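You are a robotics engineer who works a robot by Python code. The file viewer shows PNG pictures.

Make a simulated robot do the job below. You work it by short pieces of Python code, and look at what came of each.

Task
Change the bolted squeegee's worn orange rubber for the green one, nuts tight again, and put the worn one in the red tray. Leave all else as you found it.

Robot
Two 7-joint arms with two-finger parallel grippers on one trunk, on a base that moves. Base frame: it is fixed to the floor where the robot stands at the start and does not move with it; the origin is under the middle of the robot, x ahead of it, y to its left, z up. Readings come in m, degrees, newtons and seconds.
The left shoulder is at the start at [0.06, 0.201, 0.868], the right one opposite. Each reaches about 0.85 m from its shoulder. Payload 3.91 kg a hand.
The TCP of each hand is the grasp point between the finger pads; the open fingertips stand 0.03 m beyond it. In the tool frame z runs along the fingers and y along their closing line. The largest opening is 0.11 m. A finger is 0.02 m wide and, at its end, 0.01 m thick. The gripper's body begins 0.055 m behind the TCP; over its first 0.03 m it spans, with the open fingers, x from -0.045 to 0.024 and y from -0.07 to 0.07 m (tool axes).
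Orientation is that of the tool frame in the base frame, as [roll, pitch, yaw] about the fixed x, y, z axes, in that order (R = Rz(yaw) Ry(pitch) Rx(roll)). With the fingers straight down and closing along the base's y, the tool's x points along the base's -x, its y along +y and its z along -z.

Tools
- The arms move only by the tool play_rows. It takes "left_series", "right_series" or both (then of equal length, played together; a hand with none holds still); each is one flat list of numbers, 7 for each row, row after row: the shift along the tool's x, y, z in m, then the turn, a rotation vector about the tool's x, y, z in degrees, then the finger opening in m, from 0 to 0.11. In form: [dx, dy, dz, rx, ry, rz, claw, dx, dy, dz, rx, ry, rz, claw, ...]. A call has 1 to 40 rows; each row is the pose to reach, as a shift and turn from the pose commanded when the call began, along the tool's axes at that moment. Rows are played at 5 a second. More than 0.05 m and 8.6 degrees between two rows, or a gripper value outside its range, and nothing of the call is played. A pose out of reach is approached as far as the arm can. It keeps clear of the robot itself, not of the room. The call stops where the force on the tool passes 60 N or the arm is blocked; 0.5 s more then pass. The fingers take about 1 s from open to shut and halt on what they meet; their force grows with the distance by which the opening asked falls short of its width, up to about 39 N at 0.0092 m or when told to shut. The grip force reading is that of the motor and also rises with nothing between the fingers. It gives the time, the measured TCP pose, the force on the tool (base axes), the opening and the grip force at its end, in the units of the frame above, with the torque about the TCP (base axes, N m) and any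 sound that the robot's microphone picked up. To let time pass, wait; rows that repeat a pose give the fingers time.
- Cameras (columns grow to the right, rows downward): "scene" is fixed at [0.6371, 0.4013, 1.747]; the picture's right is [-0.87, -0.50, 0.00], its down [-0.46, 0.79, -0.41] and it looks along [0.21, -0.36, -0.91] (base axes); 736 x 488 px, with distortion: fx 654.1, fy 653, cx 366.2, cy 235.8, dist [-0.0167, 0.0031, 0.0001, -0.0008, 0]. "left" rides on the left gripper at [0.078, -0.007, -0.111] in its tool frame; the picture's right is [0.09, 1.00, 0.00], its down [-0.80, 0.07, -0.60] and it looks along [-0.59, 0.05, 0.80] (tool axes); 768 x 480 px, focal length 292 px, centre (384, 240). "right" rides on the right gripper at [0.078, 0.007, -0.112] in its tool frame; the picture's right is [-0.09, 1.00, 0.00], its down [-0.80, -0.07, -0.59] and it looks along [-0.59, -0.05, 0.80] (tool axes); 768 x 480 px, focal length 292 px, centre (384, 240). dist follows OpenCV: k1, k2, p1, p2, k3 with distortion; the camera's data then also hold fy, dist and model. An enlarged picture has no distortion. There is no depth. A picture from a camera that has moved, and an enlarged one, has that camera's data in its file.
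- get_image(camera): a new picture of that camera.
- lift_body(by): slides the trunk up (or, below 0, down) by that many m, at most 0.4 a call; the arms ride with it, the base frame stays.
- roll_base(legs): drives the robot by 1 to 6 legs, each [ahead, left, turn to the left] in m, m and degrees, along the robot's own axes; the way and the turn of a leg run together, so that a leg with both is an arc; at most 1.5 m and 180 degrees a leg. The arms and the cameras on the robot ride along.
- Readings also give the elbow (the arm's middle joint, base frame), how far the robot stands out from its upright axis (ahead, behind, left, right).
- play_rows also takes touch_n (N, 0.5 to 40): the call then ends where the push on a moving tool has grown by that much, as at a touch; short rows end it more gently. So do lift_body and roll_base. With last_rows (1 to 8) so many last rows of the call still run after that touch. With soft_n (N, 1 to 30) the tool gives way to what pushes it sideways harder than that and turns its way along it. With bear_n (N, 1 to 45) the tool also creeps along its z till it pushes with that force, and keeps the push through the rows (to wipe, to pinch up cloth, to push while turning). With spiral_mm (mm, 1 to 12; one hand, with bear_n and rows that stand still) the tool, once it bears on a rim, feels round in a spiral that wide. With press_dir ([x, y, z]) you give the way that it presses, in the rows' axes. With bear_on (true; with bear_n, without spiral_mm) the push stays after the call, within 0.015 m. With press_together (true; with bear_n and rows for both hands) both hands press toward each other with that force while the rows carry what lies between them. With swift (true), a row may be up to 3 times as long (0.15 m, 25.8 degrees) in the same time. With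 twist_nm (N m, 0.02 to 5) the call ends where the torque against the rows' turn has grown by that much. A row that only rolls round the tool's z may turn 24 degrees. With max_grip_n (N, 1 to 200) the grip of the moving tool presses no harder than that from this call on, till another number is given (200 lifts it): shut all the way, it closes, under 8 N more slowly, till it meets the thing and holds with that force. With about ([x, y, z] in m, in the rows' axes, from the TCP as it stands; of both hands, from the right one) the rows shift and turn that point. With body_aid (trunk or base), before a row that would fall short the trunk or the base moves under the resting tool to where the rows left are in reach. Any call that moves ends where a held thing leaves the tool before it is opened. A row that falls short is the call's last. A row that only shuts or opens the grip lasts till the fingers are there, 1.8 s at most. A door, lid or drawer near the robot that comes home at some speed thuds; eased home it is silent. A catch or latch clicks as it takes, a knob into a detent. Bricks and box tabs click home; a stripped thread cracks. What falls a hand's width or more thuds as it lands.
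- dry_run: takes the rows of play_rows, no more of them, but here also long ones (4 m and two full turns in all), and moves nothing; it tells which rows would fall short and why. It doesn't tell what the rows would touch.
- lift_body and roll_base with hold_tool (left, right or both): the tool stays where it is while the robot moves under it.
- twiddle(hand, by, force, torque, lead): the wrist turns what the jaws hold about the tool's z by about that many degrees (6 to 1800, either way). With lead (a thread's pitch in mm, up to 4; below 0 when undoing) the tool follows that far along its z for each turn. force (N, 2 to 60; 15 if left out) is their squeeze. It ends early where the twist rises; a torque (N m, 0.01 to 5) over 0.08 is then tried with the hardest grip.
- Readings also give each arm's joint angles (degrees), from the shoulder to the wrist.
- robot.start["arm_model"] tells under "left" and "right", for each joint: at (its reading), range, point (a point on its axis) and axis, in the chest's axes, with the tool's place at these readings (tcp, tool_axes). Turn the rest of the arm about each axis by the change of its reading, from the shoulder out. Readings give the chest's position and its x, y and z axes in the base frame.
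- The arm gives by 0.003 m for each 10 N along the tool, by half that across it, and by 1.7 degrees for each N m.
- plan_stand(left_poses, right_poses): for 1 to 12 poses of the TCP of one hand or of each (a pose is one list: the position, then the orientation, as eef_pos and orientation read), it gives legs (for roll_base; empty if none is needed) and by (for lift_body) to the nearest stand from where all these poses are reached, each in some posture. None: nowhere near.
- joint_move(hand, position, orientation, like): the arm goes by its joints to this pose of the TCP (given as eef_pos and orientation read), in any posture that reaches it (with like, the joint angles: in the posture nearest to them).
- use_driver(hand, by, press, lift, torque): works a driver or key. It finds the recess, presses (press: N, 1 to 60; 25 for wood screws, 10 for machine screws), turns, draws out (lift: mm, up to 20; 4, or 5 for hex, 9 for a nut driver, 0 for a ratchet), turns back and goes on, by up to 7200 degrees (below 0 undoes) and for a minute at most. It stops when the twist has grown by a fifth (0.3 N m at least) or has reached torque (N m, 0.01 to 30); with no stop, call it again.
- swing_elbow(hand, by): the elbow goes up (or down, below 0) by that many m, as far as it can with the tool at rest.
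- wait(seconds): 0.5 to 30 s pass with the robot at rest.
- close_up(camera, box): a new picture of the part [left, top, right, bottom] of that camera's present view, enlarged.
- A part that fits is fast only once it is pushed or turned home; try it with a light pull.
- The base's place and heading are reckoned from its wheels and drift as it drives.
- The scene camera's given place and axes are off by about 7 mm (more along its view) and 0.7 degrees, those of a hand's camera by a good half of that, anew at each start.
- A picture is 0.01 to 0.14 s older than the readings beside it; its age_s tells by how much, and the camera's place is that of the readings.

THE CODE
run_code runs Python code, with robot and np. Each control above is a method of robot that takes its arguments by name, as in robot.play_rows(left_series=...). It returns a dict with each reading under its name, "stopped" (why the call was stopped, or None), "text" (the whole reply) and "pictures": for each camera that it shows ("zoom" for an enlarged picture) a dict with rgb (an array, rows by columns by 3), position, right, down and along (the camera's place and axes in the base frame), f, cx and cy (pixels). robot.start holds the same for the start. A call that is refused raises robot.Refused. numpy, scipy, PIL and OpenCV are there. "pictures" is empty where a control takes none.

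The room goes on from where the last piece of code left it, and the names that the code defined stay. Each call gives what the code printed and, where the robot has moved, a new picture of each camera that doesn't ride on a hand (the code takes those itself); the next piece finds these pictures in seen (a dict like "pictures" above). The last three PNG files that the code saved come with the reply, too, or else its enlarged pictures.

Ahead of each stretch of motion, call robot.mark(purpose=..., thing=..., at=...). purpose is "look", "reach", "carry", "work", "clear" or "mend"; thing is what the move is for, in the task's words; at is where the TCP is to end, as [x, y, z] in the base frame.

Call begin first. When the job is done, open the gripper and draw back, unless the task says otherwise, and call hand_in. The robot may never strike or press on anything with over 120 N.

Request:
begin()

```text
The code runs in /workdir/runs/start0.
t: 0.0
left_eef_pos: [0.4199, 0.3478, 1.0211]
left_orientation: [-180.0, -0.1, -180.0]
left_force: [0.5, 1.1, -0.9]
left_torque: [-0.03, -0.03, 0.01]
left_finger_gap: 0.1099
left_grip_force: 0.0
left_joint angles: [1.3, 8.8, -1.1, 71.2, -20.1, 98.5, -5.7]
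left_elbow: [0.1144, 0.3167, 1.179]
right_eef_pos: [0.4444, -0.0357, 1.1031]
right_orientation: [-180.0, 0.0, 180.0]
right_force: [-0.4, -0.7, -0.2]
right_torque: [-0.03, -0.01, 0.0]
right_finger_gap: 0.11
right_grip_force: 0.1
right_joint angles: [-44.8, 34.1, -14.3, 42.1, -9.9, 115.1, 28.7]
right_elbow: [0.1942, -0.1722, 1.178]
trunk travel left (down, up): [-0.312, 0.278]
robot x, y, heading: [0.0053, -0.0003, -0.1]
stands out: [0.496, 0.287, 0.418, 0.298]
chest position: [0.0004, 0.0004, 0.8674]
chest axes: [[1.0, 0.0, -0.0016], [0.0, 1.0, -0.0008], [0.0016, 0.0008, 1.0]]
at 0 s; pictures: scene
```

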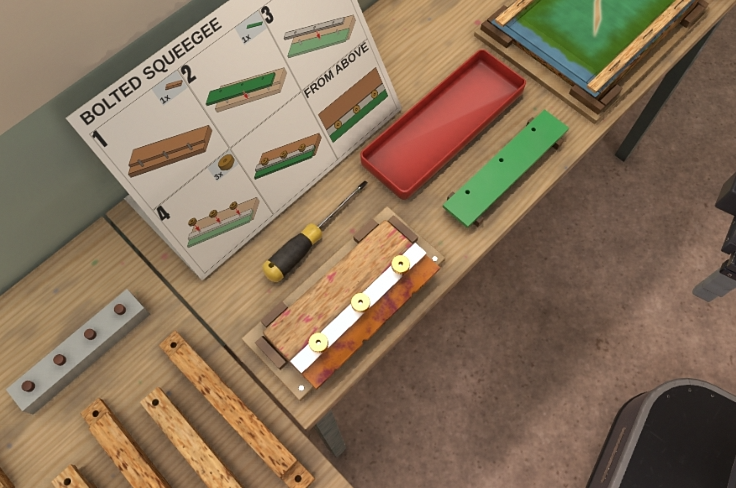

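```python
print(robot.start.keys())
print(robot.start['text'] if 'text' in robot.start else '')
print(robot.start['arm_model'])
from PIL import Image
def save(p,name):
    Image.fromarray(p['rgb']).save(name)
r=robot.close_up(camera='scene',box=[230,190,470,410]); save(r['pictures']['zoom'],'a.png'); print({k:v for k,v in r['pictures']['zoom'].items() if k!='rgb'}, r['pictures']['zoom']['rgb'].shape)
r=robot.close_up(camera='scene',box=[60,0,410,280]); save(r['pictures']['zoom'],'b.png')
r=robot.close_up(camera='scene',box=[350,30,590,240]); save(r['pictures']['zoom'],'c.png')
```

```text
dict_keys(['stopped', 'text', 't', 'left_eef_pos', 'left_orientation', 'left_force', 'left_torque', 'left_finger_gap', 'left_grip_force', 'left_joint angles', 'left_elbow', 'right_eef_pos', 'right_orientation', 'right_force', 'right_torque', 'right_finger_gap', 'right_grip_force', 'right_joint angles', 'right_elbow', 'trunk travel left (down, up)', 'robot x, y, heading', 'stands out', 'chest position', 'chest axes', 'pictures', 'arm_model'])
t: 0.0
left_eef_pos: [0.4199, 0.3478, 1.0211]
left_orientation: [-180.0, -0.1, -180.0]
left_force: [0.5, 1.1, -0.9]
left_torque: [-0.03, -0.03, 0.01]
left_finger_gap: 0.1099
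left_grip_force: 0.0
left_joint angles: [1.3, 8.8, -1.1, 71.2, -20.1, 98.5, -5.7]
left_elbow: [0.1144, 0.3167, 1.179]
right_eef_pos: [0.4444, -0.0357, 1.1031]
right_orientation: [-180.0, 0.0, 180.0]
right_force: [-0.4, -0.7, -0.2]
right_torque: [-0.03, -0.01, 0.0]
right_finger_gap: 0.11
right_grip_force: 0.1
right_joint angles: [-44.8, 34.1, -14.3, 42.1, -9.9, 115.1, 28.7]
right_elbow: [0.1942, -0.1722, 1.178]
trunk travel left (down, up): [-0.312, 0.278]
robot x, y, heading: [0.0053, -0.0003, -0.1]
stands out: [0.496, 0.287, 0.418, 0.298]
chest position: [0.0004, 0.0004, 0.8674]
chest axes: [[1.0, 0.0, -0.0016], [0.0, 1.0, -0.0008], [0.0016, 0.0008, 1.0]]
{'left': {'at': [1.34, 8.83, -1.09, 71.18, -20.1, 98.52, -5.69], 'range': [[-129.0, 129.0], [-84.0, 118.0], [-147.0, 147.0], [2.0, 152.0], [-164.0, 164.0], [-115.0, 115.0], [-172.0, 172.0]], 'point': [[0.0588, 0.1457, -0.1508], [0.0586, 0.2007, 0.0005], [0.074, 0.2354, 0.0945], [0.1099, 0.3162, 0.314], [0.2082, 0.3259, 0.329], [0.4169, 0.3467, 0.361], [0.417, 0.3468, 0.291]], 'axis': [[-0.0015, 0.3422, 0.9396], [-0.0228, 0.9394, -0.3421], [-0.1519, -0.3415, -0.9275], [-0.0416, 0.9398, -0.3392], [-0.9838, -0.0979, -0.1505], [-0.0991, 0.9951, 0.0006], [-0.0024, -0.0008, 1.0]], 'slides': [False, False, False, False, False, False, False], 'tcp': [0.4173, 0.3469, 0.1559], 'tool_axes': [[-1.0, 0.0001, -0.0024], [0.0001, 1.0, 0.0008], [0.0024, 0.0008, -1.0]]}, 'right': {'at': [-44.77, 34.09, -14.26, 42.06, -9.91, 115.14, 28.73], 'range': [[-129.0, 129.0], [-84.0, 118.0], [-147.0, 147.0], [2.0, 152.0], [-164.0, 164.0], [-115.0, 115.0], [-172.0, 172.0]], 'point': [[0.0588, -0.1468, -0.151], [0.0586, -0.2021, 0.0002], [0.0988, -0.1933, 0.0928], [0.1926, -0.1729, 0.3091], [0.2717, -0.1295, 0.3518], [0.4399, -0.0373, 0.4425], [0.4401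, -0.0373, 0.3725]], 'axis': [[0.0015, 0.3436, -0.9391], [-0.7047, 0.6667, 0.2428], [0.3964, 0.0862, 0.914], [-0.538, 0.8285, 0.1552], [0.7927, 0.4347, 0.4275], [-0.4806, 0.8769, -0.0004], [0.0028, 0.0011, -1.0]], 'slides': [False, False, False, False, False, False, False], 'tcp': [0.4405, -0.0371, 0.2375], 'tool_axes': [[-1.0, 0.0, -0.0028], [0.0, 1.0, 0.0011], [0.0028, 0.0011, -1.0]]}}
{'position': array([0.6371, 0.4013, 1.747 ]), 'right': array([-0.8652, -0.5014,  0.    ]), 'down': array([-0.4571,  0.7888, -0.411 ]), 'along': array([ 0.206 , -0.3556, -0.9117]), 'f': 1441.4, 'cx': 403.5, 'cy': 101.0, 'age_s': 0.02} (486, 736, 3)
at 0 s; pictures: a.png, b.png, c.png
```

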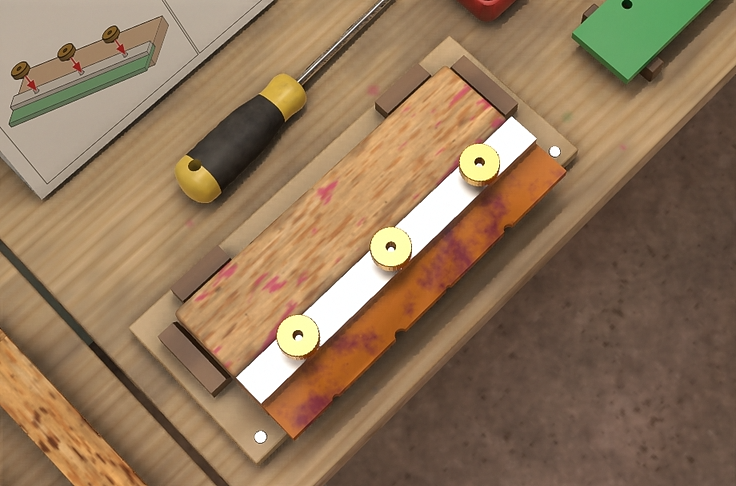

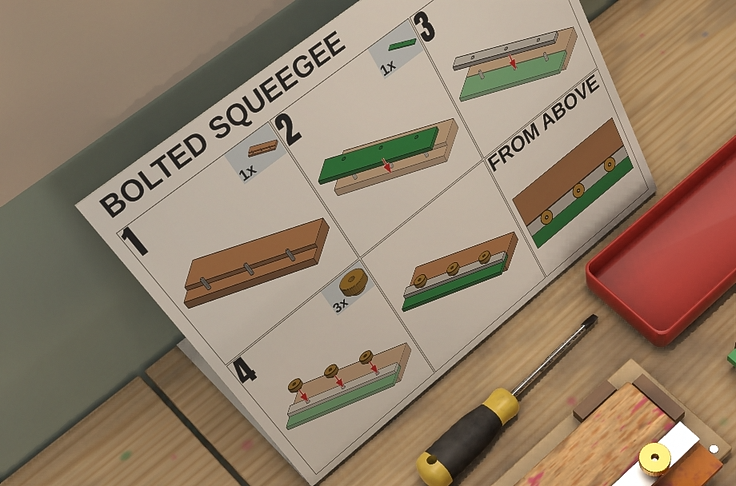

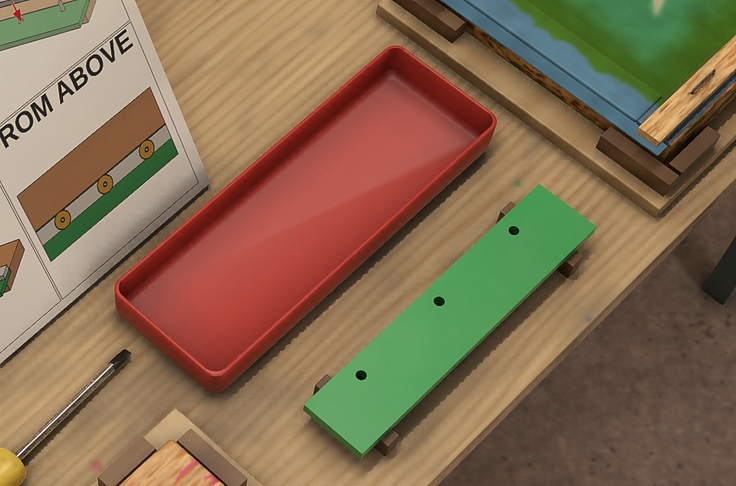

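```python
pl=robot.get_image(camera='left')['pictures']['left']; save(pl,'a.png')
pr=robot.get_image(camera='right')['pictures']['right']; save(pr,'b.png')
ps=robot.get_image(camera='scene')['pictures']['scene']
for p in (pl,pr,ps): print({k:v for k,v in p.items() if k!='rgb'})
r=robot.close_up(camera='scene',box=[250,300,370,400]); save(r['pictures']['zoom'],'c.png')
```

```text
{'position': array([0.3421, 0.3424, 1.1336]), 'right': array([-0.0899,  0.9959, -0.0012]), 'down': array([0.8013, 0.073 , 0.5937]), 'along': array([ 0.5915,  0.0523, -0.8047]), 'f': 291.7, 'cx': 384.0, 'cy': 240.0, 'age_s': 0.034}
{'position': array([ 0.366 , -0.0285,  1.2146]), 'right': array([ 0.0859,  0.9963, -0.0017]), 'down': array([ 0.8008, -0.068 ,  0.595 ]), 'along': array([ 0.5926, -0.0524, -0.8037]), 'f': 291.7, 'cx': 384.0, 'cy': 240.0, 'age_s': 0.051}
{'position': array([0.6371, 0.4013, 1.747 ]), 'right': array([-0.8652, -0.5014,  0.    ]), 'down': array([-0.4571,  0.7888, -0.411 ]), 'along': array([ 0.206 , -0.3556, -0.9117]), 'f': 654.1, 'cx': 366.2, 'cy': 235.8, 'fy': 653.0, 'dist': array([-0.0167,  0.0031,  0.0001, -0.0008,  0.    ]), 'model': 'radial', 'age_s': 0.02}
at 0 s; pictures: a.png, b.png, c.png
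```

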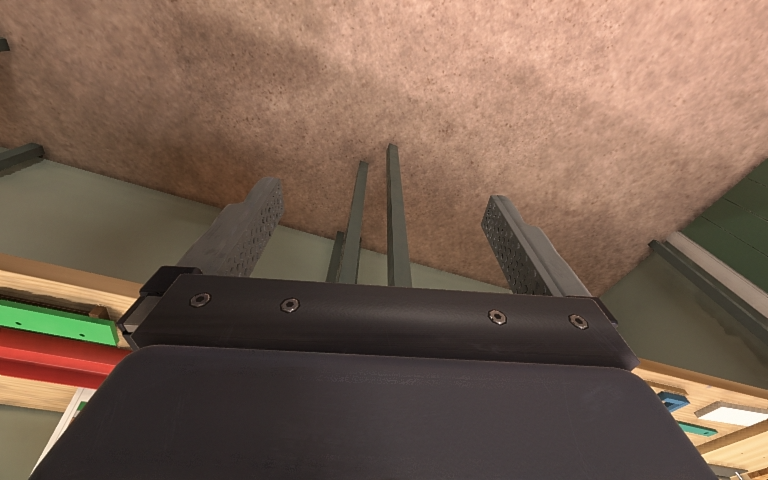

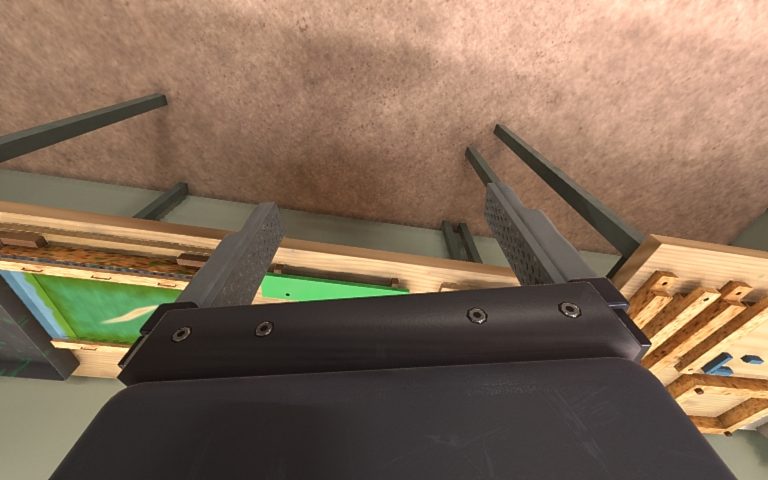

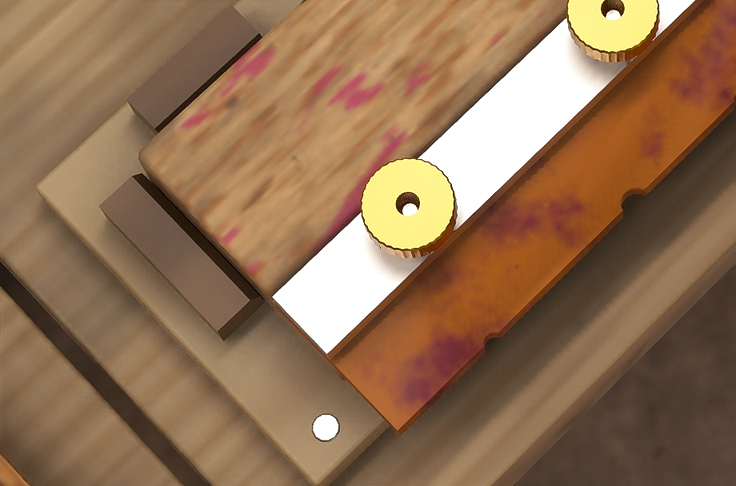

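```python
import cv2
from scipy.spatial.transform import Rotation as Rot
def ray(p,u,v):
    if 'dist' in p and p.get('dist') is not None:
        K=np.array([[p['f'],0,p['cx']],[0,p.get('fy',p['f']),p['cy']],[0,0,1.]])
        x,y=cv2.undistortPoints(np.array([[[u,v]]],float),K,np.array(p['dist'],float))[0,0]
    else:
        x=(u-p['cx'])/p['f']; y=(v-p['cy'])/p.get('fy',p['f'])
    d=np.array(p['along'])+x*np.array(p['right'])+y*np.array(p['down'])
    return np.array(p['position'],float), d/np.linalg.norm(d)
def onz(p,u,v,z):
    o,d=ray(p,u,v); return o+d*(z-o[2])/d[2]
def tri(rs):
    A=np.zeros((3,3));b=np.zeros(3)
    for o,d in rs:
        M=np.eye(3)-np.outer(d,d);A+=M;b+=M@o
    x=np.linalg.solve(A,b)
    return x,[float(np.linalg.norm(np.cross(x-o,d))) for o,d in rs]
def proj(p,X):
    q=np.array(X)-p['position']; z=q@p['along']
    x=q@p['right']/z; y=q@p['down']/z
    if p.get('dist') is not None:
        k1,k2,p1,p2,k3=p['dist']; r2=x*x+y*y; s=1+k1*r2+k2*r2*r2
        x,y=x*s+2*p1*x*y+p2*(r2+2*x*x), y*s+p1*(r2+2*y*y)+2*p2*x*y
    return np.array([p['cx']+p['f']*x,p['cy']+p.get('fy',p['f'])*y])
def zoom(cam,box,name=None):
    p=robot.close_up(camera=cam,box=[int(b) for b in box])['pictures']['zoom']
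    if name: save(p,name)
    return p
np.set_printoptions(precision=4,suppress=True)
zl=zoom('left',[0,280,160,380],'a.png')
zr=zoom('right',[250,230,430,340],'b.png')
zs=zoom('scene',[430,100,590,235],'c.png')
```

```text
at 0 s; pictures: a.png, b.png, c.png
```

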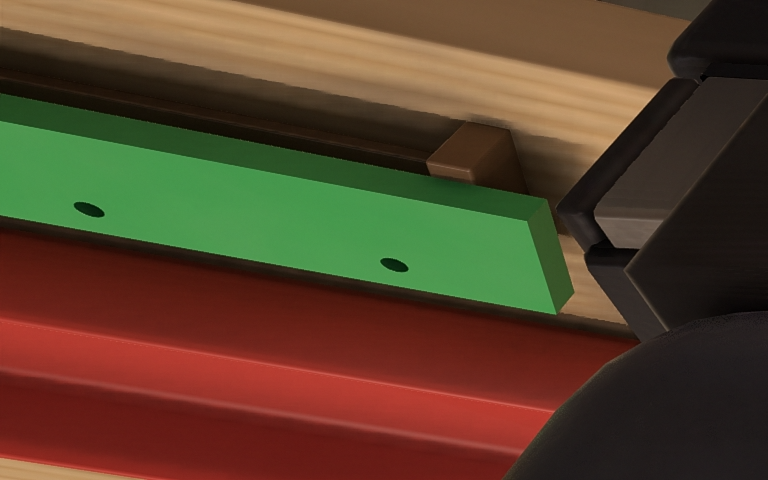

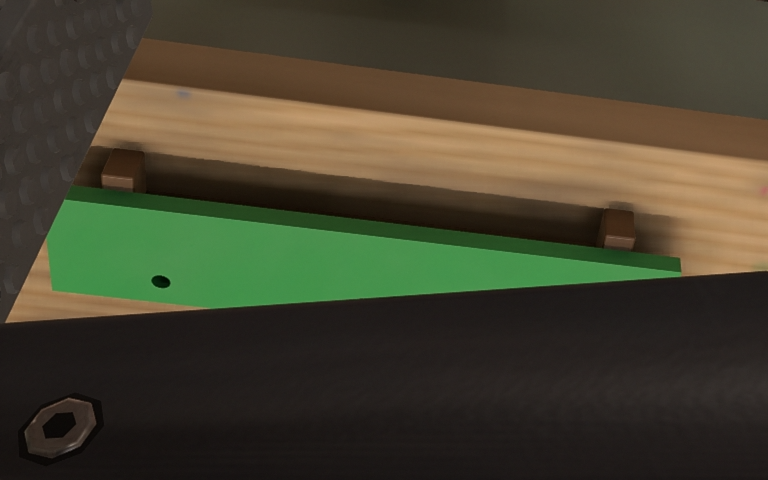

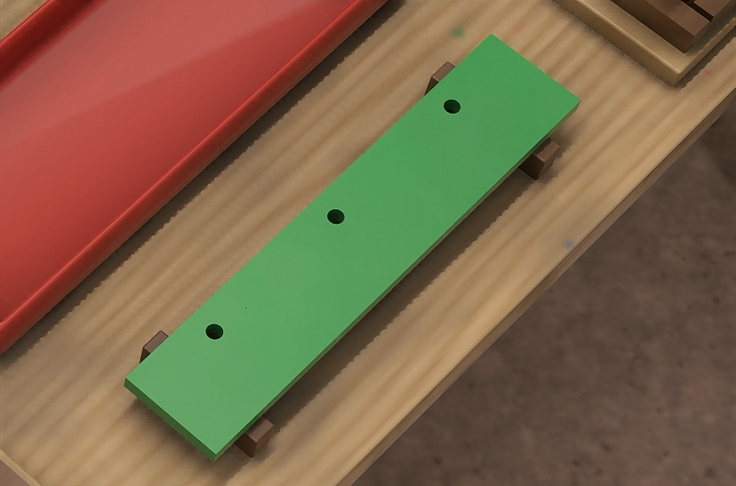

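```python
print(tri([ray(zl,394,265),ray(zs,214,331)]))
print(tri([ray(zl,89,209),ray(zs,336,216)]))
print(tri([ray(zr,161,282),ray(zs,452,106)]))
print('corner near-left top',tri([ray(zl,527,221),ray(zs,217,455)]))
print('corner far-left top',tri([ray(zl,556,314),ray(zs,124,378)]))
print('corner far-right top',tri([ray(zr,52,290),ray(zs,492,34)]))
print('corner near-left top',tri([ray(zl,527,221),ray(zr,682,272)]))
zq=zoom('scene',[230,190,470,410])
```

```text
(array([ 0.7422, -0.071 ,  0.8758]), [0.007428508265983581, 0.007428508265983488])
(array([ 0.7226, -0.1477,  0.8753]), [0.007801200415763831, 0.0078012004157640156])
(array([ 0.6959, -0.2122,  0.8974]), [0.0026188897529209245, 0.002618889752920736])
corner near-left top (array([ 0.7152, -0.0197,  0.8765]), [0.007412275289283447, 0.007412275289283499])
corner far-left top (array([ 0.7641, -0.0327,  0.8759]), [0.006983528530004867, 0.006983528530004925])
corner far-right top (array([ 0.6962, -0.254 ,  0.8981]), [0.0029962008871455546, 0.0029962008871455173])
corner near-left top (array([ 0.7259, -0.0176,  0.8732]), [0.0033539622115850115, 0.003353962211584933])
at 0 s; pictures: 012_zoom.png
```

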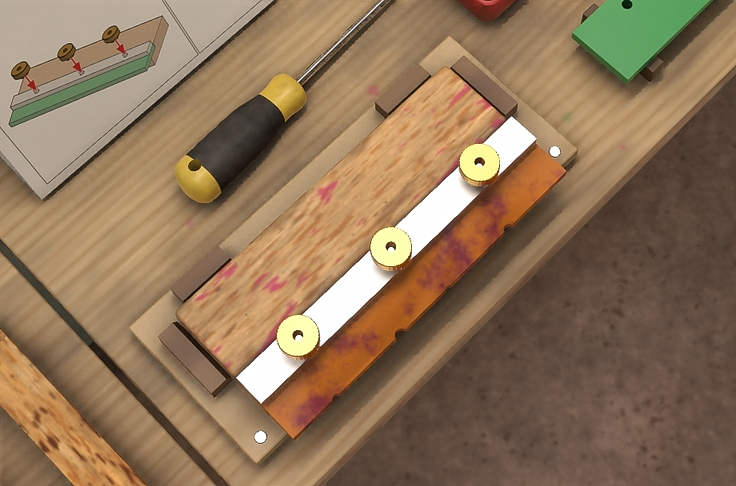

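```python
def ortho(p,z,xr,yr,res=0.001):
    xs=np.arange(xr[1],xr[0],-res); ys=np.arange(yr[1],yr[0],-res)
    Y,X=np.meshgrid(ys,xs)
    P=np.stack([X,Y,np.full_like(X,z)],-1)-p['position']
    zz=P@p['along']; x=P@p['right']/zz; y=P@p['down']/zz
    if p.get('dist') is not None:
        k1,k2,p1,p2,k3=p['dist']; r2=x*x+y*y; s=1+k1*r2+k2*r2*r2
        x,y=x*s+2*p1*x*y+p2*(r2+2*x*x), y*s+p1*(r2+2*y*y)+2*p2*x*y
    u=p['cx']+p['f']*x; v=p['cy']+p.get('fy',p['f'])*y
    im=cv2.remap(p['rgb'],u.astype('f4'),v.astype('f4'),cv2.INTER_CUBIC)
    return im
im=ortho(ps,0.865,(0.55,1.2),(-0.5,0.55)).copy()
for x in np.arange(0.6,1.2,0.1):
    r_=int((1.2-x)*1000); cv2.line(im,(0,r_),(15,r_),(255,255,255)); cv2.putText(im,'%.1f'%x,(18,r_+4),0,0.4,(255,255,255))
for y in np.arange(-0.4,0.55,0.1):
    c_=int((0.55-y)*1000); cv2.line(im,(c_,635),(c_,650),(255,255,255)); cv2.putText(im,'%.1f'%y,(c_-12,630),0,0.4,(255,255,255))
Image.fromarray(im).save('a.png')
for n,(u,v),z in [('nutL',(298,335),0.9),('nutM',(391,246),0.9),('nutR',(479,162),0.9),('stripL far',(236,377),0.885),('stripL near',(262,402),.885),('stripR far',(511,117),.885),('stripR near',(537,140),.885),('orL',(295,437),.88),('orR',(566,170),.88)]:
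    print(n,onz(zq,u,v,z))
for n,(u,v) in [('hL',(214,331)),('hM',(336,216)),('hR',(452,106)),('c',(217,455)),('c',(124,378)),('c',(492,34)),('c',(580,101))]: print(n,onz(zs,u,v,0.878))
zoom('scene',[100,110,230,196],'b.png');zoom('scene',[170,180,280,255],'c.png')
```

```text
nutL [0.806  0.2361 0.9   ]
nutM [0.786  0.1597 0.9   ]
nutR [0.7659 0.0836 0.9   ]
stripL far [0.8277 0.274  0.885 ]
stripL near [0.806  0.2789 0.885 ]
stripR far [0.7654 0.0398 0.885 ]
stripR near [0.7431 0.0457 0.885 ]
orL [0.7787 0.286  0.88  ]
orR [0.7177 0.0528 0.88  ]
hL [ 0.7382 -0.077   0.878 ]
hM [ 0.7179 -0.1533  0.878 ]
hR [ 0.6977 -0.2295  0.878 ]
c [ 0.7116 -0.0261  0.878 ]
c [ 0.7607 -0.0384  0.878 ]
c [ 0.6979 -0.2733  0.878 ]
c [ 0.6502 -0.2601  0.878 ]
at 0 s; pictures: a.png, b.png, c.png
```

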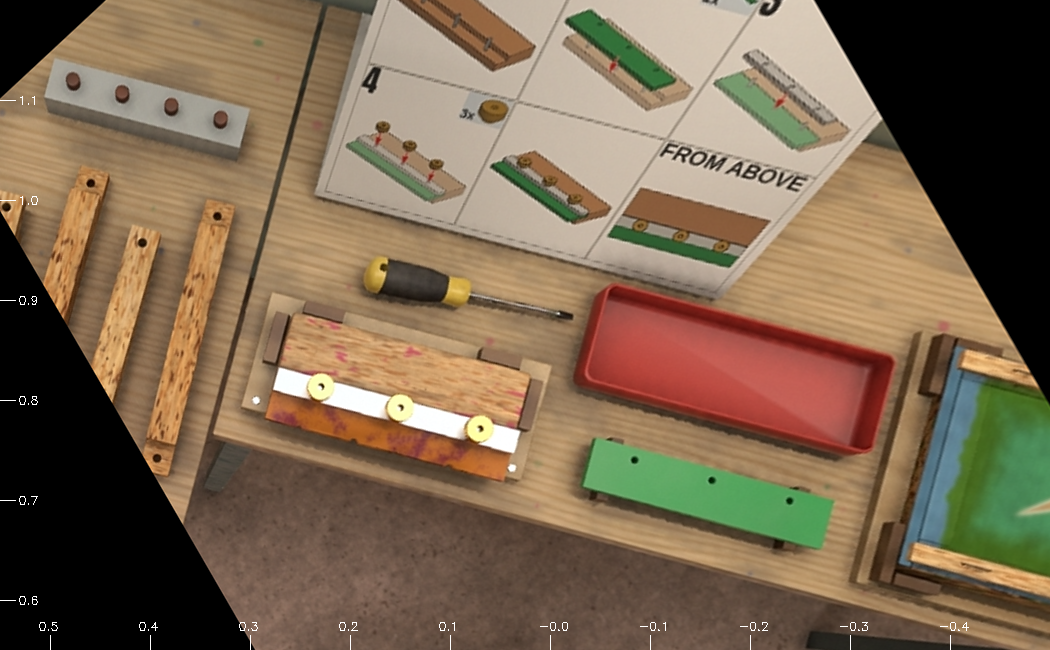

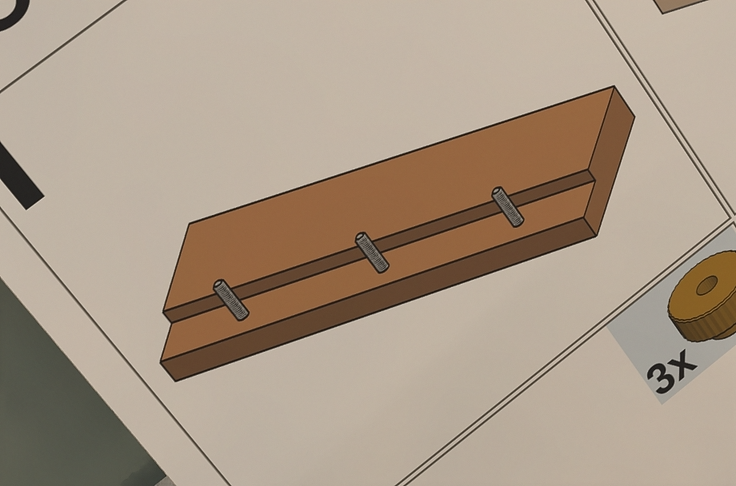

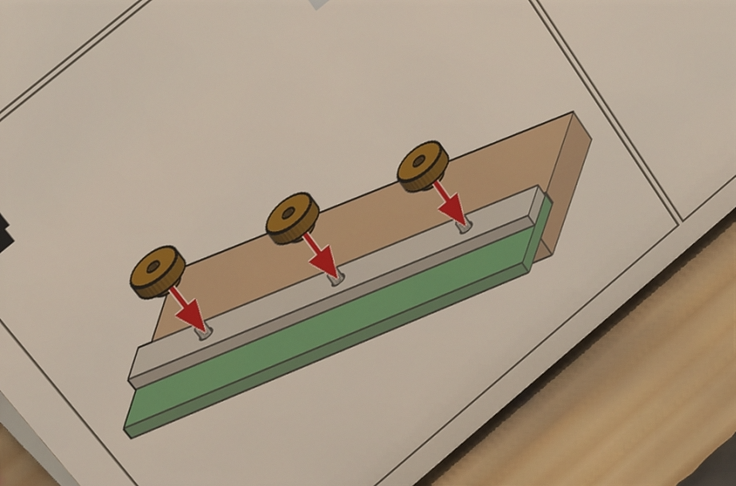

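```python
TH=np.radians(-14.8)
N=np.array([np.cos(TH),np.sin(TH),0]); T=np.array([-np.sin(TH),np.cos(TH),0]); Z=np.array([0,0,1.])
def B(X): X=np.array(X); return np.array([X@N,X@T,X[2]])
def W(n,t,z): return n*N+t*T+z*Z
print('table2 corner',B(onz(pr,662,243,0.855)), B(onz(pr,767,253,0.855)))
for nm,p,(u,v) in [('leg',pr,(498,127)),('leg',pr,(469,150)),('leg',pr,(165,100)),('legL',pl,(392,146)),('legL',pl,(363,163))]: print(nm,B(onz(p,u,v,0)))
for z in (0.2,0.3): print('base',[onz(ps,u,v,z) for u,v in [(690,380),(650,390),(620,410),(590,487),(735,392)]])
print('edge',B(onz(ps,305,428,0.855)),B(onz(ps,600,135,0.855)))
print('tray',[B(onz(ps,u,v,0.88)) for u,v in [(360,156),(483,47),(527,83),(404,194)]])
print('sign foot',B(onz(ps,203,279,0.855)),B(onz(ps,401,112,0.855)))
ori=[180,0,180-14.8]
L=[list(W(.719,t,.93))+ori for t in (.434,.355,.276)]
R_=[list(W(.719,.355,.91))+ori,list(W(.72,.035,.9))+ori,list(W(.85,.038,.9))+ori]
print(robot.plan_stand(left_poses=L,right_poses=R_)['text'])
zoom('scene',[245,125,335,185],'a.png');zoom('scene',[200,60,295,122],'b.png');zoom('scene',[275,5,365,65],'c.png')
```

```text
table2 corner [0.5551 0.5344 0.855 ] [0.5441 0.7121 0.855 ]
leg [0.6107 0.5729 0.    ]
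leg [0.7203 0.4901 0.    ]
leg [ 0.7353 -0.7217  0.    ]
legL [0.591  0.5763 0.    ]
legL [0.6955 0.4908 0.    ]
base [array([ 0.1337, -0.2622,  0.2   ]), array([ 0.2083, -0.1922,  0.2   ]), array([ 0.253 , -0.1131,  0.2   ]), array([0.2494, 0.0787, 0.2   ]), array([ 0.0317, -0.2882,  0.2   ])]
base [array([ 0.1663, -0.2193,  0.3   ]), array([ 0.236 , -0.1538,  0.3   ]), array([ 0.2778, -0.0799,  0.3   ]), array([0.2745, 0.0996, 0.3   ]), array([ 0.0709, -0.2436,  0.3   ])]
edge [0.6574 0.5207 0.855 ] [ 0.656 -0.127  0.855]
tray [array([0.8912, 0.1849, 0.88  ]), array([ 0.8959, -0.1108,  0.88  ]), array([ 0.7966, -0.105 ,  0.88  ]), array([0.7977, 0.1851, 0.88  ])]
sign foot [0.9165 0.4821 0.855 ] [0.914  0.0679 0.855 ]
legs: [[0.3, 0.075, 0.0]]
by: 0.2
at 0 s; pictures: scene, a.png, b.png, c.png
```

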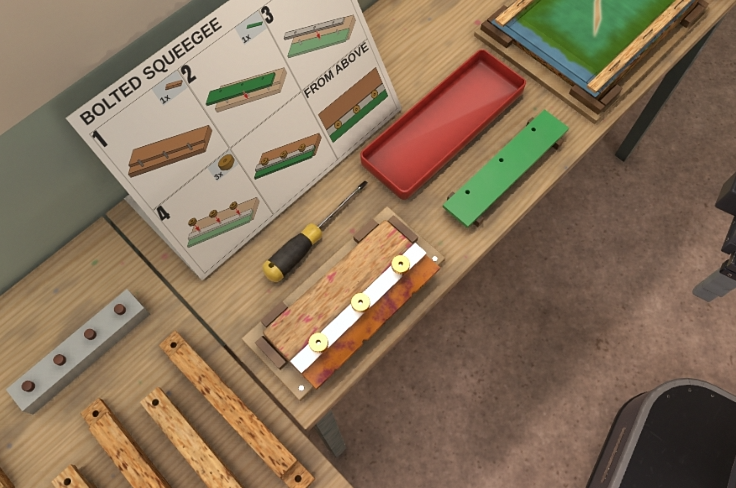

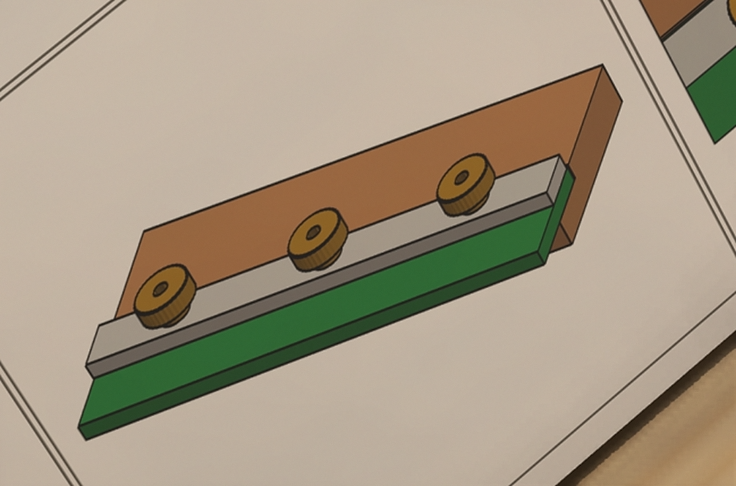

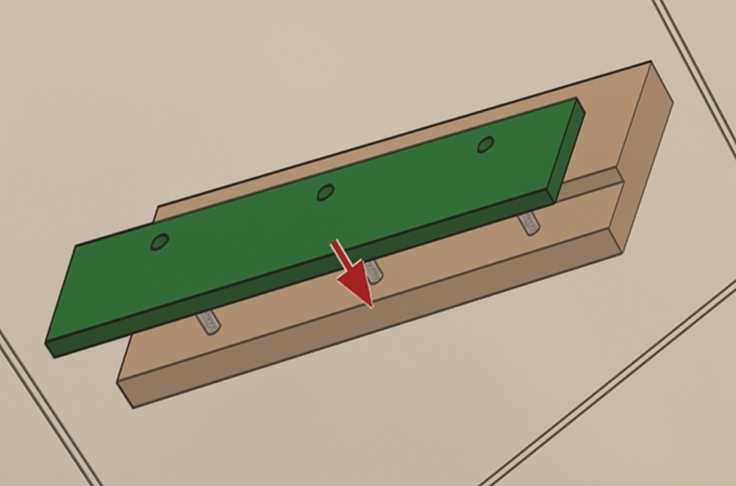

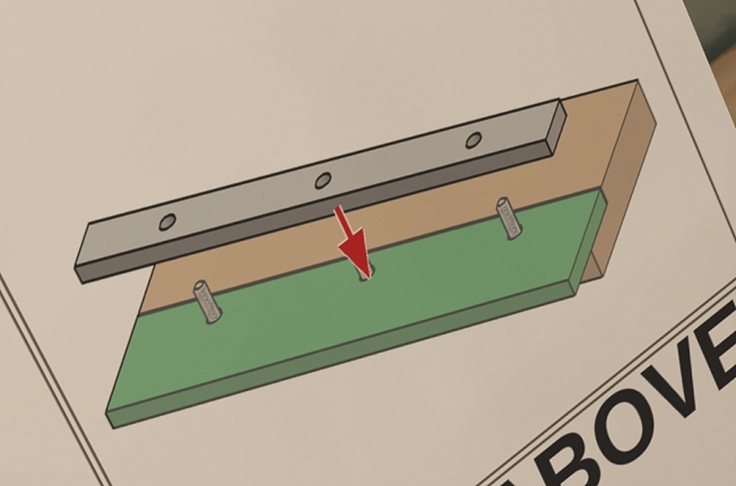

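```python
from scipy.optimize import least_squares
AM=robot.start['arm_model']
def fk(hand,q,pts=False):
    m=AM[hand]; R=np.eye(3); t=np.zeros(3); P=[]
    for i in range(7):
        a=np.array(m['axis'][i]); p=np.array(m['point'][i]); P.append(R@p+t)
        Ri=Rot.from_rotvec(a/np.linalg.norm(a)*np.radians(q[i]-m['at'][i])).as_matrix()
        t=R@(p-Ri@p)+t; R=R@Ri
    out=(R@np.array(m['tcp'])+t, R@np.array(m['tool_axes']).T)
    return out+(P,) if pts else out
def ik(hand,p,R,q0=None,w=0.002):
    m=AM[hand]; lo,hi=np.array(m['range']).T
    q0=np.clip(np.array(m['at'] if q0 is None else q0,float),lo+1,hi-1)
    def f(q):
        a,b=fk(hand,q)
        return np.r_[(a-p)*10,Rot.from_matrix(b@R.T).as_rotvec()*2,w*np.radians(q-q0), 0.02*((2*q-lo-hi)/(hi-lo))**6]
    s=least_squares(f,q0,bounds=(lo,hi)); a,b,P=fk(hand,s.x,True)
    return s.x.round(0),round(float(np.linalg.norm(a-p)),4),P[3].round(2)
def axes(x,z): x=np.array(x,float);z=np.array(z,float); return np.c_[x,np.cross(z,x),z]
DOWN=axes([-1,0,0],[0,0,-1])
s45=np.sqrt(.5)
for (bn,bt,lift) in [(0.2,0.32,0.15),(0.2,0.32,0.22),(0.22,0.30,0.2)]:
    print(bn,bt,lift); o=np.array([bn,bt,0.867+lift])
    for nm,h,p,R in [('nutL','right',(.719,.434,.92),DOWN),('nutR','right',(.719,.276,.92),DOWN),('park','right',(.70,.185,.89),DOWN),
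        ('green','right',(.72,.035,.9),axes([0,1,0],[0,0,-1])),('green','right',(.72,.035,.9),axes([0,-1,0],[0,0,-1])),('greenput','right',(.705,.355,.9),axes([0,-1,0],[0,0,-1])),
        ('hor+','right',(.668,.355,.875),axes([0,1,0],[1,0,0])),('hor-','right',(.668,.355,.875),axes([0,-1,0],[1,0,0])),
        ('tray-','right',(.80,.037,.91),axes([0,-1,0],[s45,0,-s45])),
        ('strip','left',(.719,.355,.91),axes([0,1,0],[0,0,-1]))]:
        print('  ',nm,*ik(h,np.array(p)-o,R))
```

```text
0.2 0.32 0.15
   nutL [-42.  64. -13.  58.  -5.  71.  37.] 0.0 [ 0.28 -0.06  0.21]
   nutR [-31.  48. -15.  80.  -9.  61.  25.] 0.0 [ 0.27 -0.16  0.26]
   park [-23.  41. -16.  92. -11.  52.  17.] 0.0 [ 0.26 -0.21  0.27]
   green [-21.  43. -42.  86.   9.  56.  74.] 0.0 [ 0.27 -0.21  0.26]
   green [  7.  36.   1.  86. -25.  59. -83.] 0.0 [ 0.26 -0.32  0.25]
   greenput [-26.  54.   6.  76. -25.  63. -46.] 0.0 [ 0.3  -0.16  0.23]
   hor+ [-72.  83. -30. 116.  58. -71.  99.] 0.0 [0.16 0.08 0.15]
   hor- [ -73.   83.  -31.  116. -122.   70.  100.] 0.0 [0.16 0.09 0.15]
   tray- [-13.  36. -30. 103. -62.  -7. -38.] 0.0 [ 0.25 -0.25  0.27]
   strip [-13.  49.  14.  80. -32.  65. -49.] 0.0 [0.31 0.22 0.23]
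0.2 0.32 0.22
   nutL [-40.  69. -12.  61.  -6.  62.  38.] 0.0 [ 0.3  -0.05  0.18]
   nutR [-28.  54. -14.  83. -10.  52.  26.] 0.0 [ 0.3  -0.15  0.23]
   park [-19.  49. -15.  93. -13.  43.  18.] 0.0 [ 0.3  -0.2   0.24]
   green [-17.  50. -41.  88.  14.  47.  70.] 0.0 [ 0.31 -0.21  0.23]
   green [ 12.  43.   5.  88. -31.  51. -78.] 0.0 [ 0.28 -0.33  0.22]
   greenput [-22.  61.   8.  78. -30.  55. -43.] 0.0 [ 0.33 -0.15  0.19]
   hor+ [-64.  92. -23. 109.  58. -80. 100.] 0.0 [0.21 0.09 0.09]
   hor- [ -66.   93.  -25.  109. -121.   78.  101.] 0.0 [0.2  0.09 0.09]
   tray- [-16.  49. -40. 103. -45. -20. -48.] 0.0 [ 0.3  -0.21  0.23]
   strip [-10.  56.  16.  82. -38.  57. -45.] 0.0 [0.33 0.22 0.2 ]
0.22 0.3 0.2
   nutL [-43.  67. -12.  62.  -6.  64.  40.] 0.0 [ 0.29 -0.05  0.2 ]
   nutR [-32.  51. -14.  85.  -9.  53.  29.] 0.0 [ 0.28 -0.14  0.25]
   park [-23.  46. -16.  97. -12.  43.  21.] 0.0 [ 0.28 -0.19  0.25]
   green [-23.  46. -43.  93.  13.  47.  72.] 0.0 [ 0.28 -0.19  0.25]
   green [  9.  39.   4.  93. -30.  50. -76.] 0.0 [ 0.27 -0.32  0.24]
   greenput [-26.  59.   8.  80. -29.  57. -40.] 0.0 [ 0.32 -0.15  0.21]
   hor+ [-70.  90. -23. 111.  63. -77.  98.] 0.0 [0.17 0.1  0.11]
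   hor- [ -71.   90.  -24.  111. -117.   76.   98.] 0.0 [0.17 0.1  0.11]
   tray- [-23.  47. -44. 108. -43. -20. -48.] 0.0 [ 0.28 -0.19  0.25]
   strip [ -8.  50.  17.  88. -38.  57. -45.] 0.0 [0.31 0.24 0.22]
at 0 s; pictures: none, as the robot has not moved
```

```python
goal=W(0.2,0.31,0); th=np.radians(-14.7)
d=goal[:2]-np.array([0.0053,-0.0003]); a=-(th/2+np.radians(-0.1))
leg=np.array([[np.cos(a),-np.sin(a)],[np.sin(a),np.cos(a)]])@d/(np.sin(th/2)/(th/2))
robot.mark(purpose='reach',thing='nuts of the bolted squeegee',at=list(W(0.64,0.274,1.27)))
r=robot.lift_body(by=0.16)
r=robot.roll_base(legs=[[float(leg[0]),float(leg[1]),-14.7]]); print(r['text']); S=r
pl=robot.get_image(camera='left')['pictures']['left']; save(pl,'a.png')
pr=robot.get_image(camera='right')['pictures']['right']; save(pr,'b.png')
```

```text
t: 5.0
left_eef_pos: [0.766, 0.4542, 1.1811]
left_orientation: [-179.9, -0.2, 164.4]
left_force: [0.6, 0.3, 0.5]
left_torque: [0.0, -0.01, 0.0]
left_finger_gap: 0.1099
left_grip_force: 0.1
left_joint angles: [0.9, 8.9, -1.8, 71.1, -19.9, 98.5, -5.8]
left_elbow: [0.4599, 0.5102, 1.3424]
right_eef_pos: [0.6848, 0.0806, 1.2623]
right_orientation: [180.0, 0.0, 164.4]
right_force: [0.7, -0.5, 0.0]
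right_torque: [-0.01, 0.04, -0.03]
right_finger_gap: 0.11
right_grip_force: 0.2
right_joint angles: [-44.9, 34.2, -14.6, 42.0, -9.7, 115.1, 28.6]
right_elbow: [0.4093, 0.0171, 1.3385]
trunk travel left (down, up): [-0.472, 0.118]
robot x, y, heading: [0.2665, 0.2329, -15.6]
stands out: [0.497, 0.287, 0.419, 0.298]
chest position: [0.2678, 0.2337, 1.0285]
chest axes: [[0.963, -0.2694, -0.0019], [0.2694, 0.963, -0.0009], [0.0021, 0.0004, 1.0]]
at 5 s; pictures: scene, a.png, b.png
```

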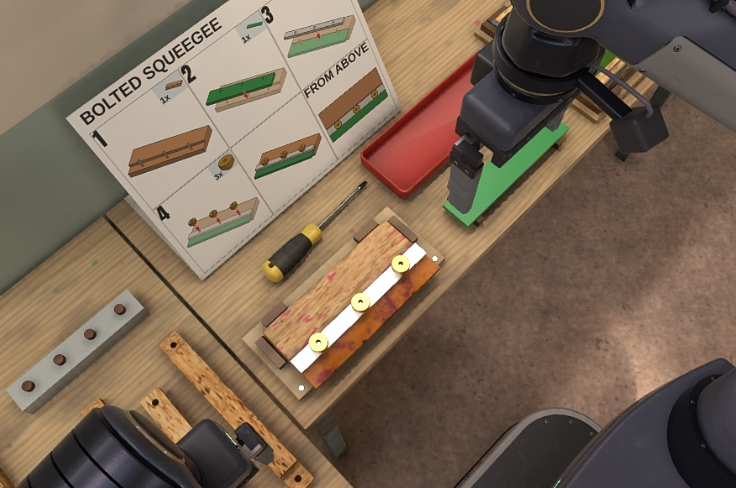

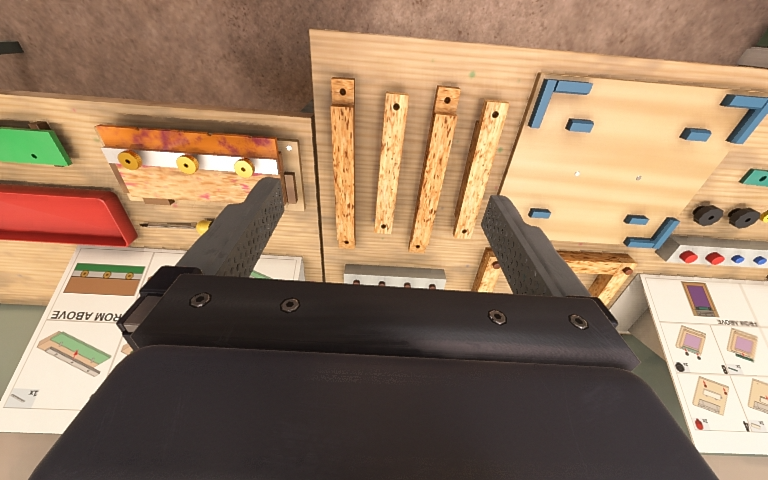

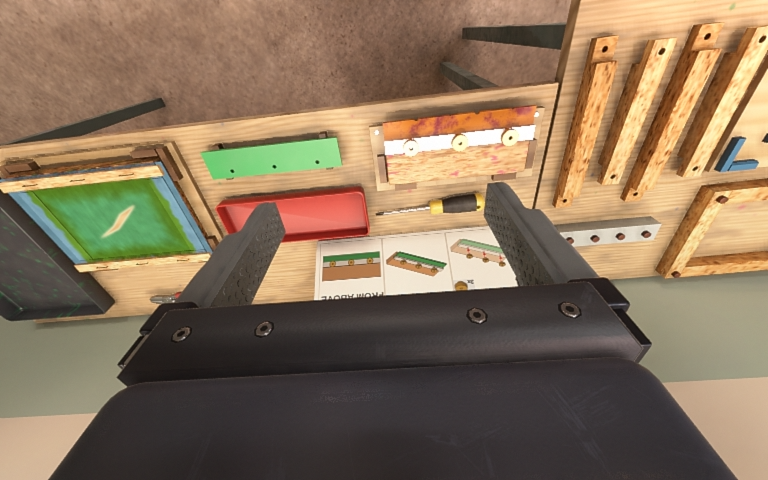

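```python
zl1=zoom('left',[85,100,315,240],'a.png')
zr1=zoom('right',[360,85,560,210],'b.png')
zr1g=zoom('right',[190,115,390,250],'c.png')
S1=S
```

```text
at 5 s; pictures: a.png, b.png, c.png
```

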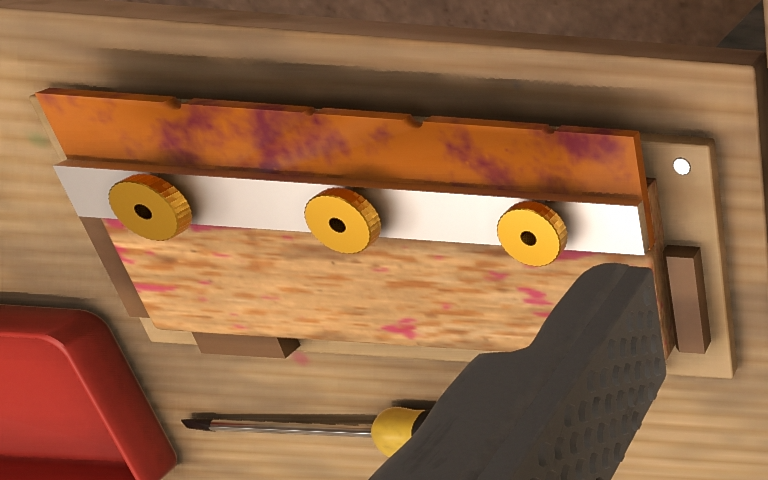

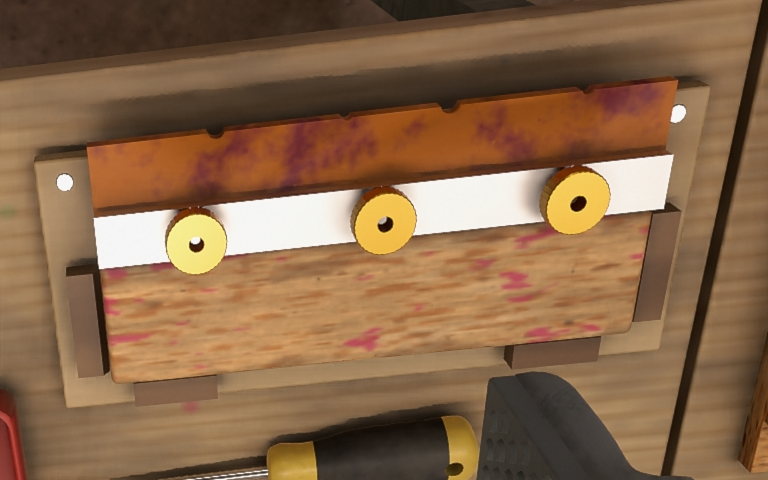

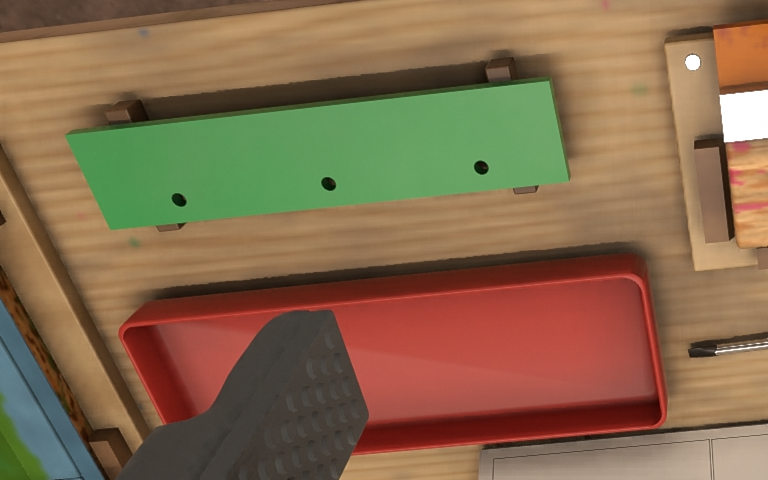

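```python
F={ # left1, right1, scene
'nutL':[(528.5,238.5),(578,204),(298,335)],
'nutM':[(337,225),(385,224),(391,246)],
'nutR':[(143,211.5),(196.5,244.5),(479,162)],
'sLn':[(641,207),(673,154),(262,402)],
'sLf':[(644,255),(665,209),(236,377)],
'sRn':[(53,166),(94,218),(537,140)],
'sRf':[(79,216),(99,269),(511,117)],
'oL':[(637,136),(677,80),(295,437)],
'oR':[(36,94),(87,146),(566,170)],
'scrL':[(682,166),(677,113.5),(260.5,437)],
'bLn':[(712,146),(709,86),(258,463)],
'bLf':[(731,377),(659,349),(128,328)],
'pink':[(302,359),(190,407),(374,91)],
}
for k,(a,b,c) in F.items():
    x,e=tri([ray(zl1,*a),ray(zr1,*b)]); x2,e2=tri([ray(zq,*c),ray(zr1,*b)])
    print(k,B(x),np.round(e[0],4),B(x2),np.round(e2[0],4))
```

```text
nutL [0.7253 0.4447 0.9054] 0.0024 [0.7162 0.437  0.9273] 0.0038
nutM [0.7253 0.3659 0.9056] 0.0026 [0.7152 0.3613 0.9312] 0.0037
nutR [0.7256 0.2874 0.9057] 0.0029 [0.714  0.2869 0.9364] 0.0037
sLn [0.7148 0.4879 0.8878] 0.0021 [0.7056 0.4773 0.9121] 0.0036
sLf [0.7359 0.4872 0.8913] 0.0026 [0.7269 0.478  0.9132] 0.0037
sRn [0.7149 0.2451 0.8904] 0.003 [0.7018 0.2478 0.927 ] 0.0045
sRf [0.7372 0.2449 0.8901] 0.0033 [0.7232 0.2477 0.927 ] 0.004
oL [0.6874 0.4876 0.8792] 0.0024 [0.6794 0.477  0.9038] 0.0041
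oR [0.6877 0.2449 0.8818] 0.0027 [0.6771 0.2471 0.918 ] 0.004
scrL [0.706  0.4992 0.8598] 0.0025 [0.6981 0.4895 0.8823] 0.0041
bLn [0.6972 0.5124 0.8558] 0.0024 [0.6885 0.5009 0.881 ] 0.0045
bLf [0.8154 0.5116 0.8609] 0.0032 [0.8032 0.5015 0.8849] 0.0036
pink [0.8301 0.2831 0.8472] 0.0036 [0.8087 0.2833 0.8892] 0.0038
at 5 s; pictures: none, as the robot has not moved
```

```python
from scipy.spatial.transform import Slerp
def pose(h,r=None):
    r=r or S
    return np.array(r[h+'_eef_pos'],float), Rot.from_euler('xyz',r[h+'_orientation'],degrees=True).as_matrix()
RB=np.c_[N,T,Z]
def Rdown(yaw=0): return Rot.from_euler('z',yaw,degrees=True).as_matrix()@RB@DOWN
CMD={'left':None,'right':None}; GR={'left':0.11,'right':0.11}
def cur(h): return CMD[h] if CMD[h] is not None else pose(h)
def mkpath(h,wps,step=0.03,ang=7.5,smooth=True,ease=True):
    p0,R0=cur(h); P=[p0];Rs=[R0];G=[GR[h]]
    for p,R,g in wps:
        P.append(P[-1] if p is None else np.array(p,float)); Rs.append(Rs[-1] if R is None else R); G.append(G[-1] if g is None else g)
    s=[0]
    for i in range(1,len(P)):
        a=np.degrees(Rot.from_matrix(Rs[i]@Rs[i-1].T).magnitude())
        s.append(s[-1]+max(np.linalg.norm(P[i]-P[i-1])/step,a/ang,1e-3))
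    L=s[-1]; n=max(1,int(np.ceil(L+(1.0 if ease and L>1.5 else 0))))
    w=np.ones(n)
    if ease and n>2: w[0]=w[-1]=0.5
    u=np.minimum(np.cumsum(w)/w.sum()*L,L)
    P=np.array(P); sl=Slerp(s,Rot.from_matrix(np.array(Rs)))
    ps_=np.c_[[np.interp(u,s,P[:,k]) for k in range(3)]].T
    if smooth and len(wps)>1 and n>2:
        e=np.vstack([p0,ps_]); ps_[:-1]=0.25*e[:-2]+0.5*e[1:-1]+0.25*e[2:]
    return [(ps_[i],sl(u[i]).as_matrix(),float(np.interp(u[i],s,G))) for i in range(n)]
def torows(h,path):
    p0,R0=cur(h); out=[]
    for p,R,g in path: out+=list(R0.T@(p-p0))+list(Rot.from_matrix(R0.T@R).as_rotvec(degrees=True))+[g]
    return [float(x) for x in out]
def show(h,r=None):
    r=r or S; p,R=pose(h,r)
    print('t',r['t'],h,'B',B(p),'rpy',np.round(Rot.from_matrix(RB.T@R).as_euler('xyz',degrees=True),2),'F',B(r[h+'_force']).round(1),'Tq',B(r[h+'_torque']).round(2),'gap',r[h+'_finger_gap'],'gf',r[h+'_grip_force'],'q',r[h+'_joint angles'],'stop',r['stopped'])
    std=set(robot.start.keys())
    for k in r:
        if k not in std: print('   ',k,':',r[k])
def play(paths,**kw):
    global S
    a={h+'_series':torows(h,p) for h,p in paths.items()}
    r=robot.play_rows(**a,**kw); S=r
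    for h,p in paths.items():
        GR[h]=p[-1][2]
        CMD[h]=None if (r['stopped'] or any(k in kw for k in('bear_n','soft_n'))) else (p[-1][0].copy(),p[-1][1].copy())
        show(h)
    return r
def go(h,wps,step=0.03,ang=7.5,smooth=True,hold=0,**kw):
    p=mkpath(h,wps,step,ang,smooth); p+= [p[-1]]*hold
    return play({h:p},**kw)
def dry(h,wps,step=0.03,ang=7.5):
    print(robot.dry_run(**{h+'_series':torows(h,mkpath(h,wps,step,ang))})['text'])
def mark(pu,th,at): robot.mark(purpose=pu,thing=th,at=[float(x) for x in at])
def pic(h,name=None):
    p=robot.get_image(camera=h)['pictures'][h]
    if name: save(p,name)
    return p
tgt=W(0.7255,0.2874,0.975)
mark('reach','right nut',W(0.7255,0.2874,0.927))
go('right',[(tgt,Rdown(),0.045)],step=0.04)
S2=S; pr2=pic('right','a.png'); zr2=zoom('right',[290,100,610,300],'b.png'); zl2=zoom('left',[0,60,320,260],'c.png')
```

```text
t 7.9 right B [0.7264 0.287  0.9766] rpy [ 179.8   -0.2 -179.8] F [-0.6  0.  -1. ] Tq [ 0.    0.02 -0.02] gap 0.0448 gf 0.1 q [-34.8, 48.7, -13.4, 70.6, -8.3, 70.3, 27.5] stop None
    right joints allow a turn about the tool's z of : [180.0, -220.0]
at 8 s; pictures: scene, a.png, b.png, c.png
```

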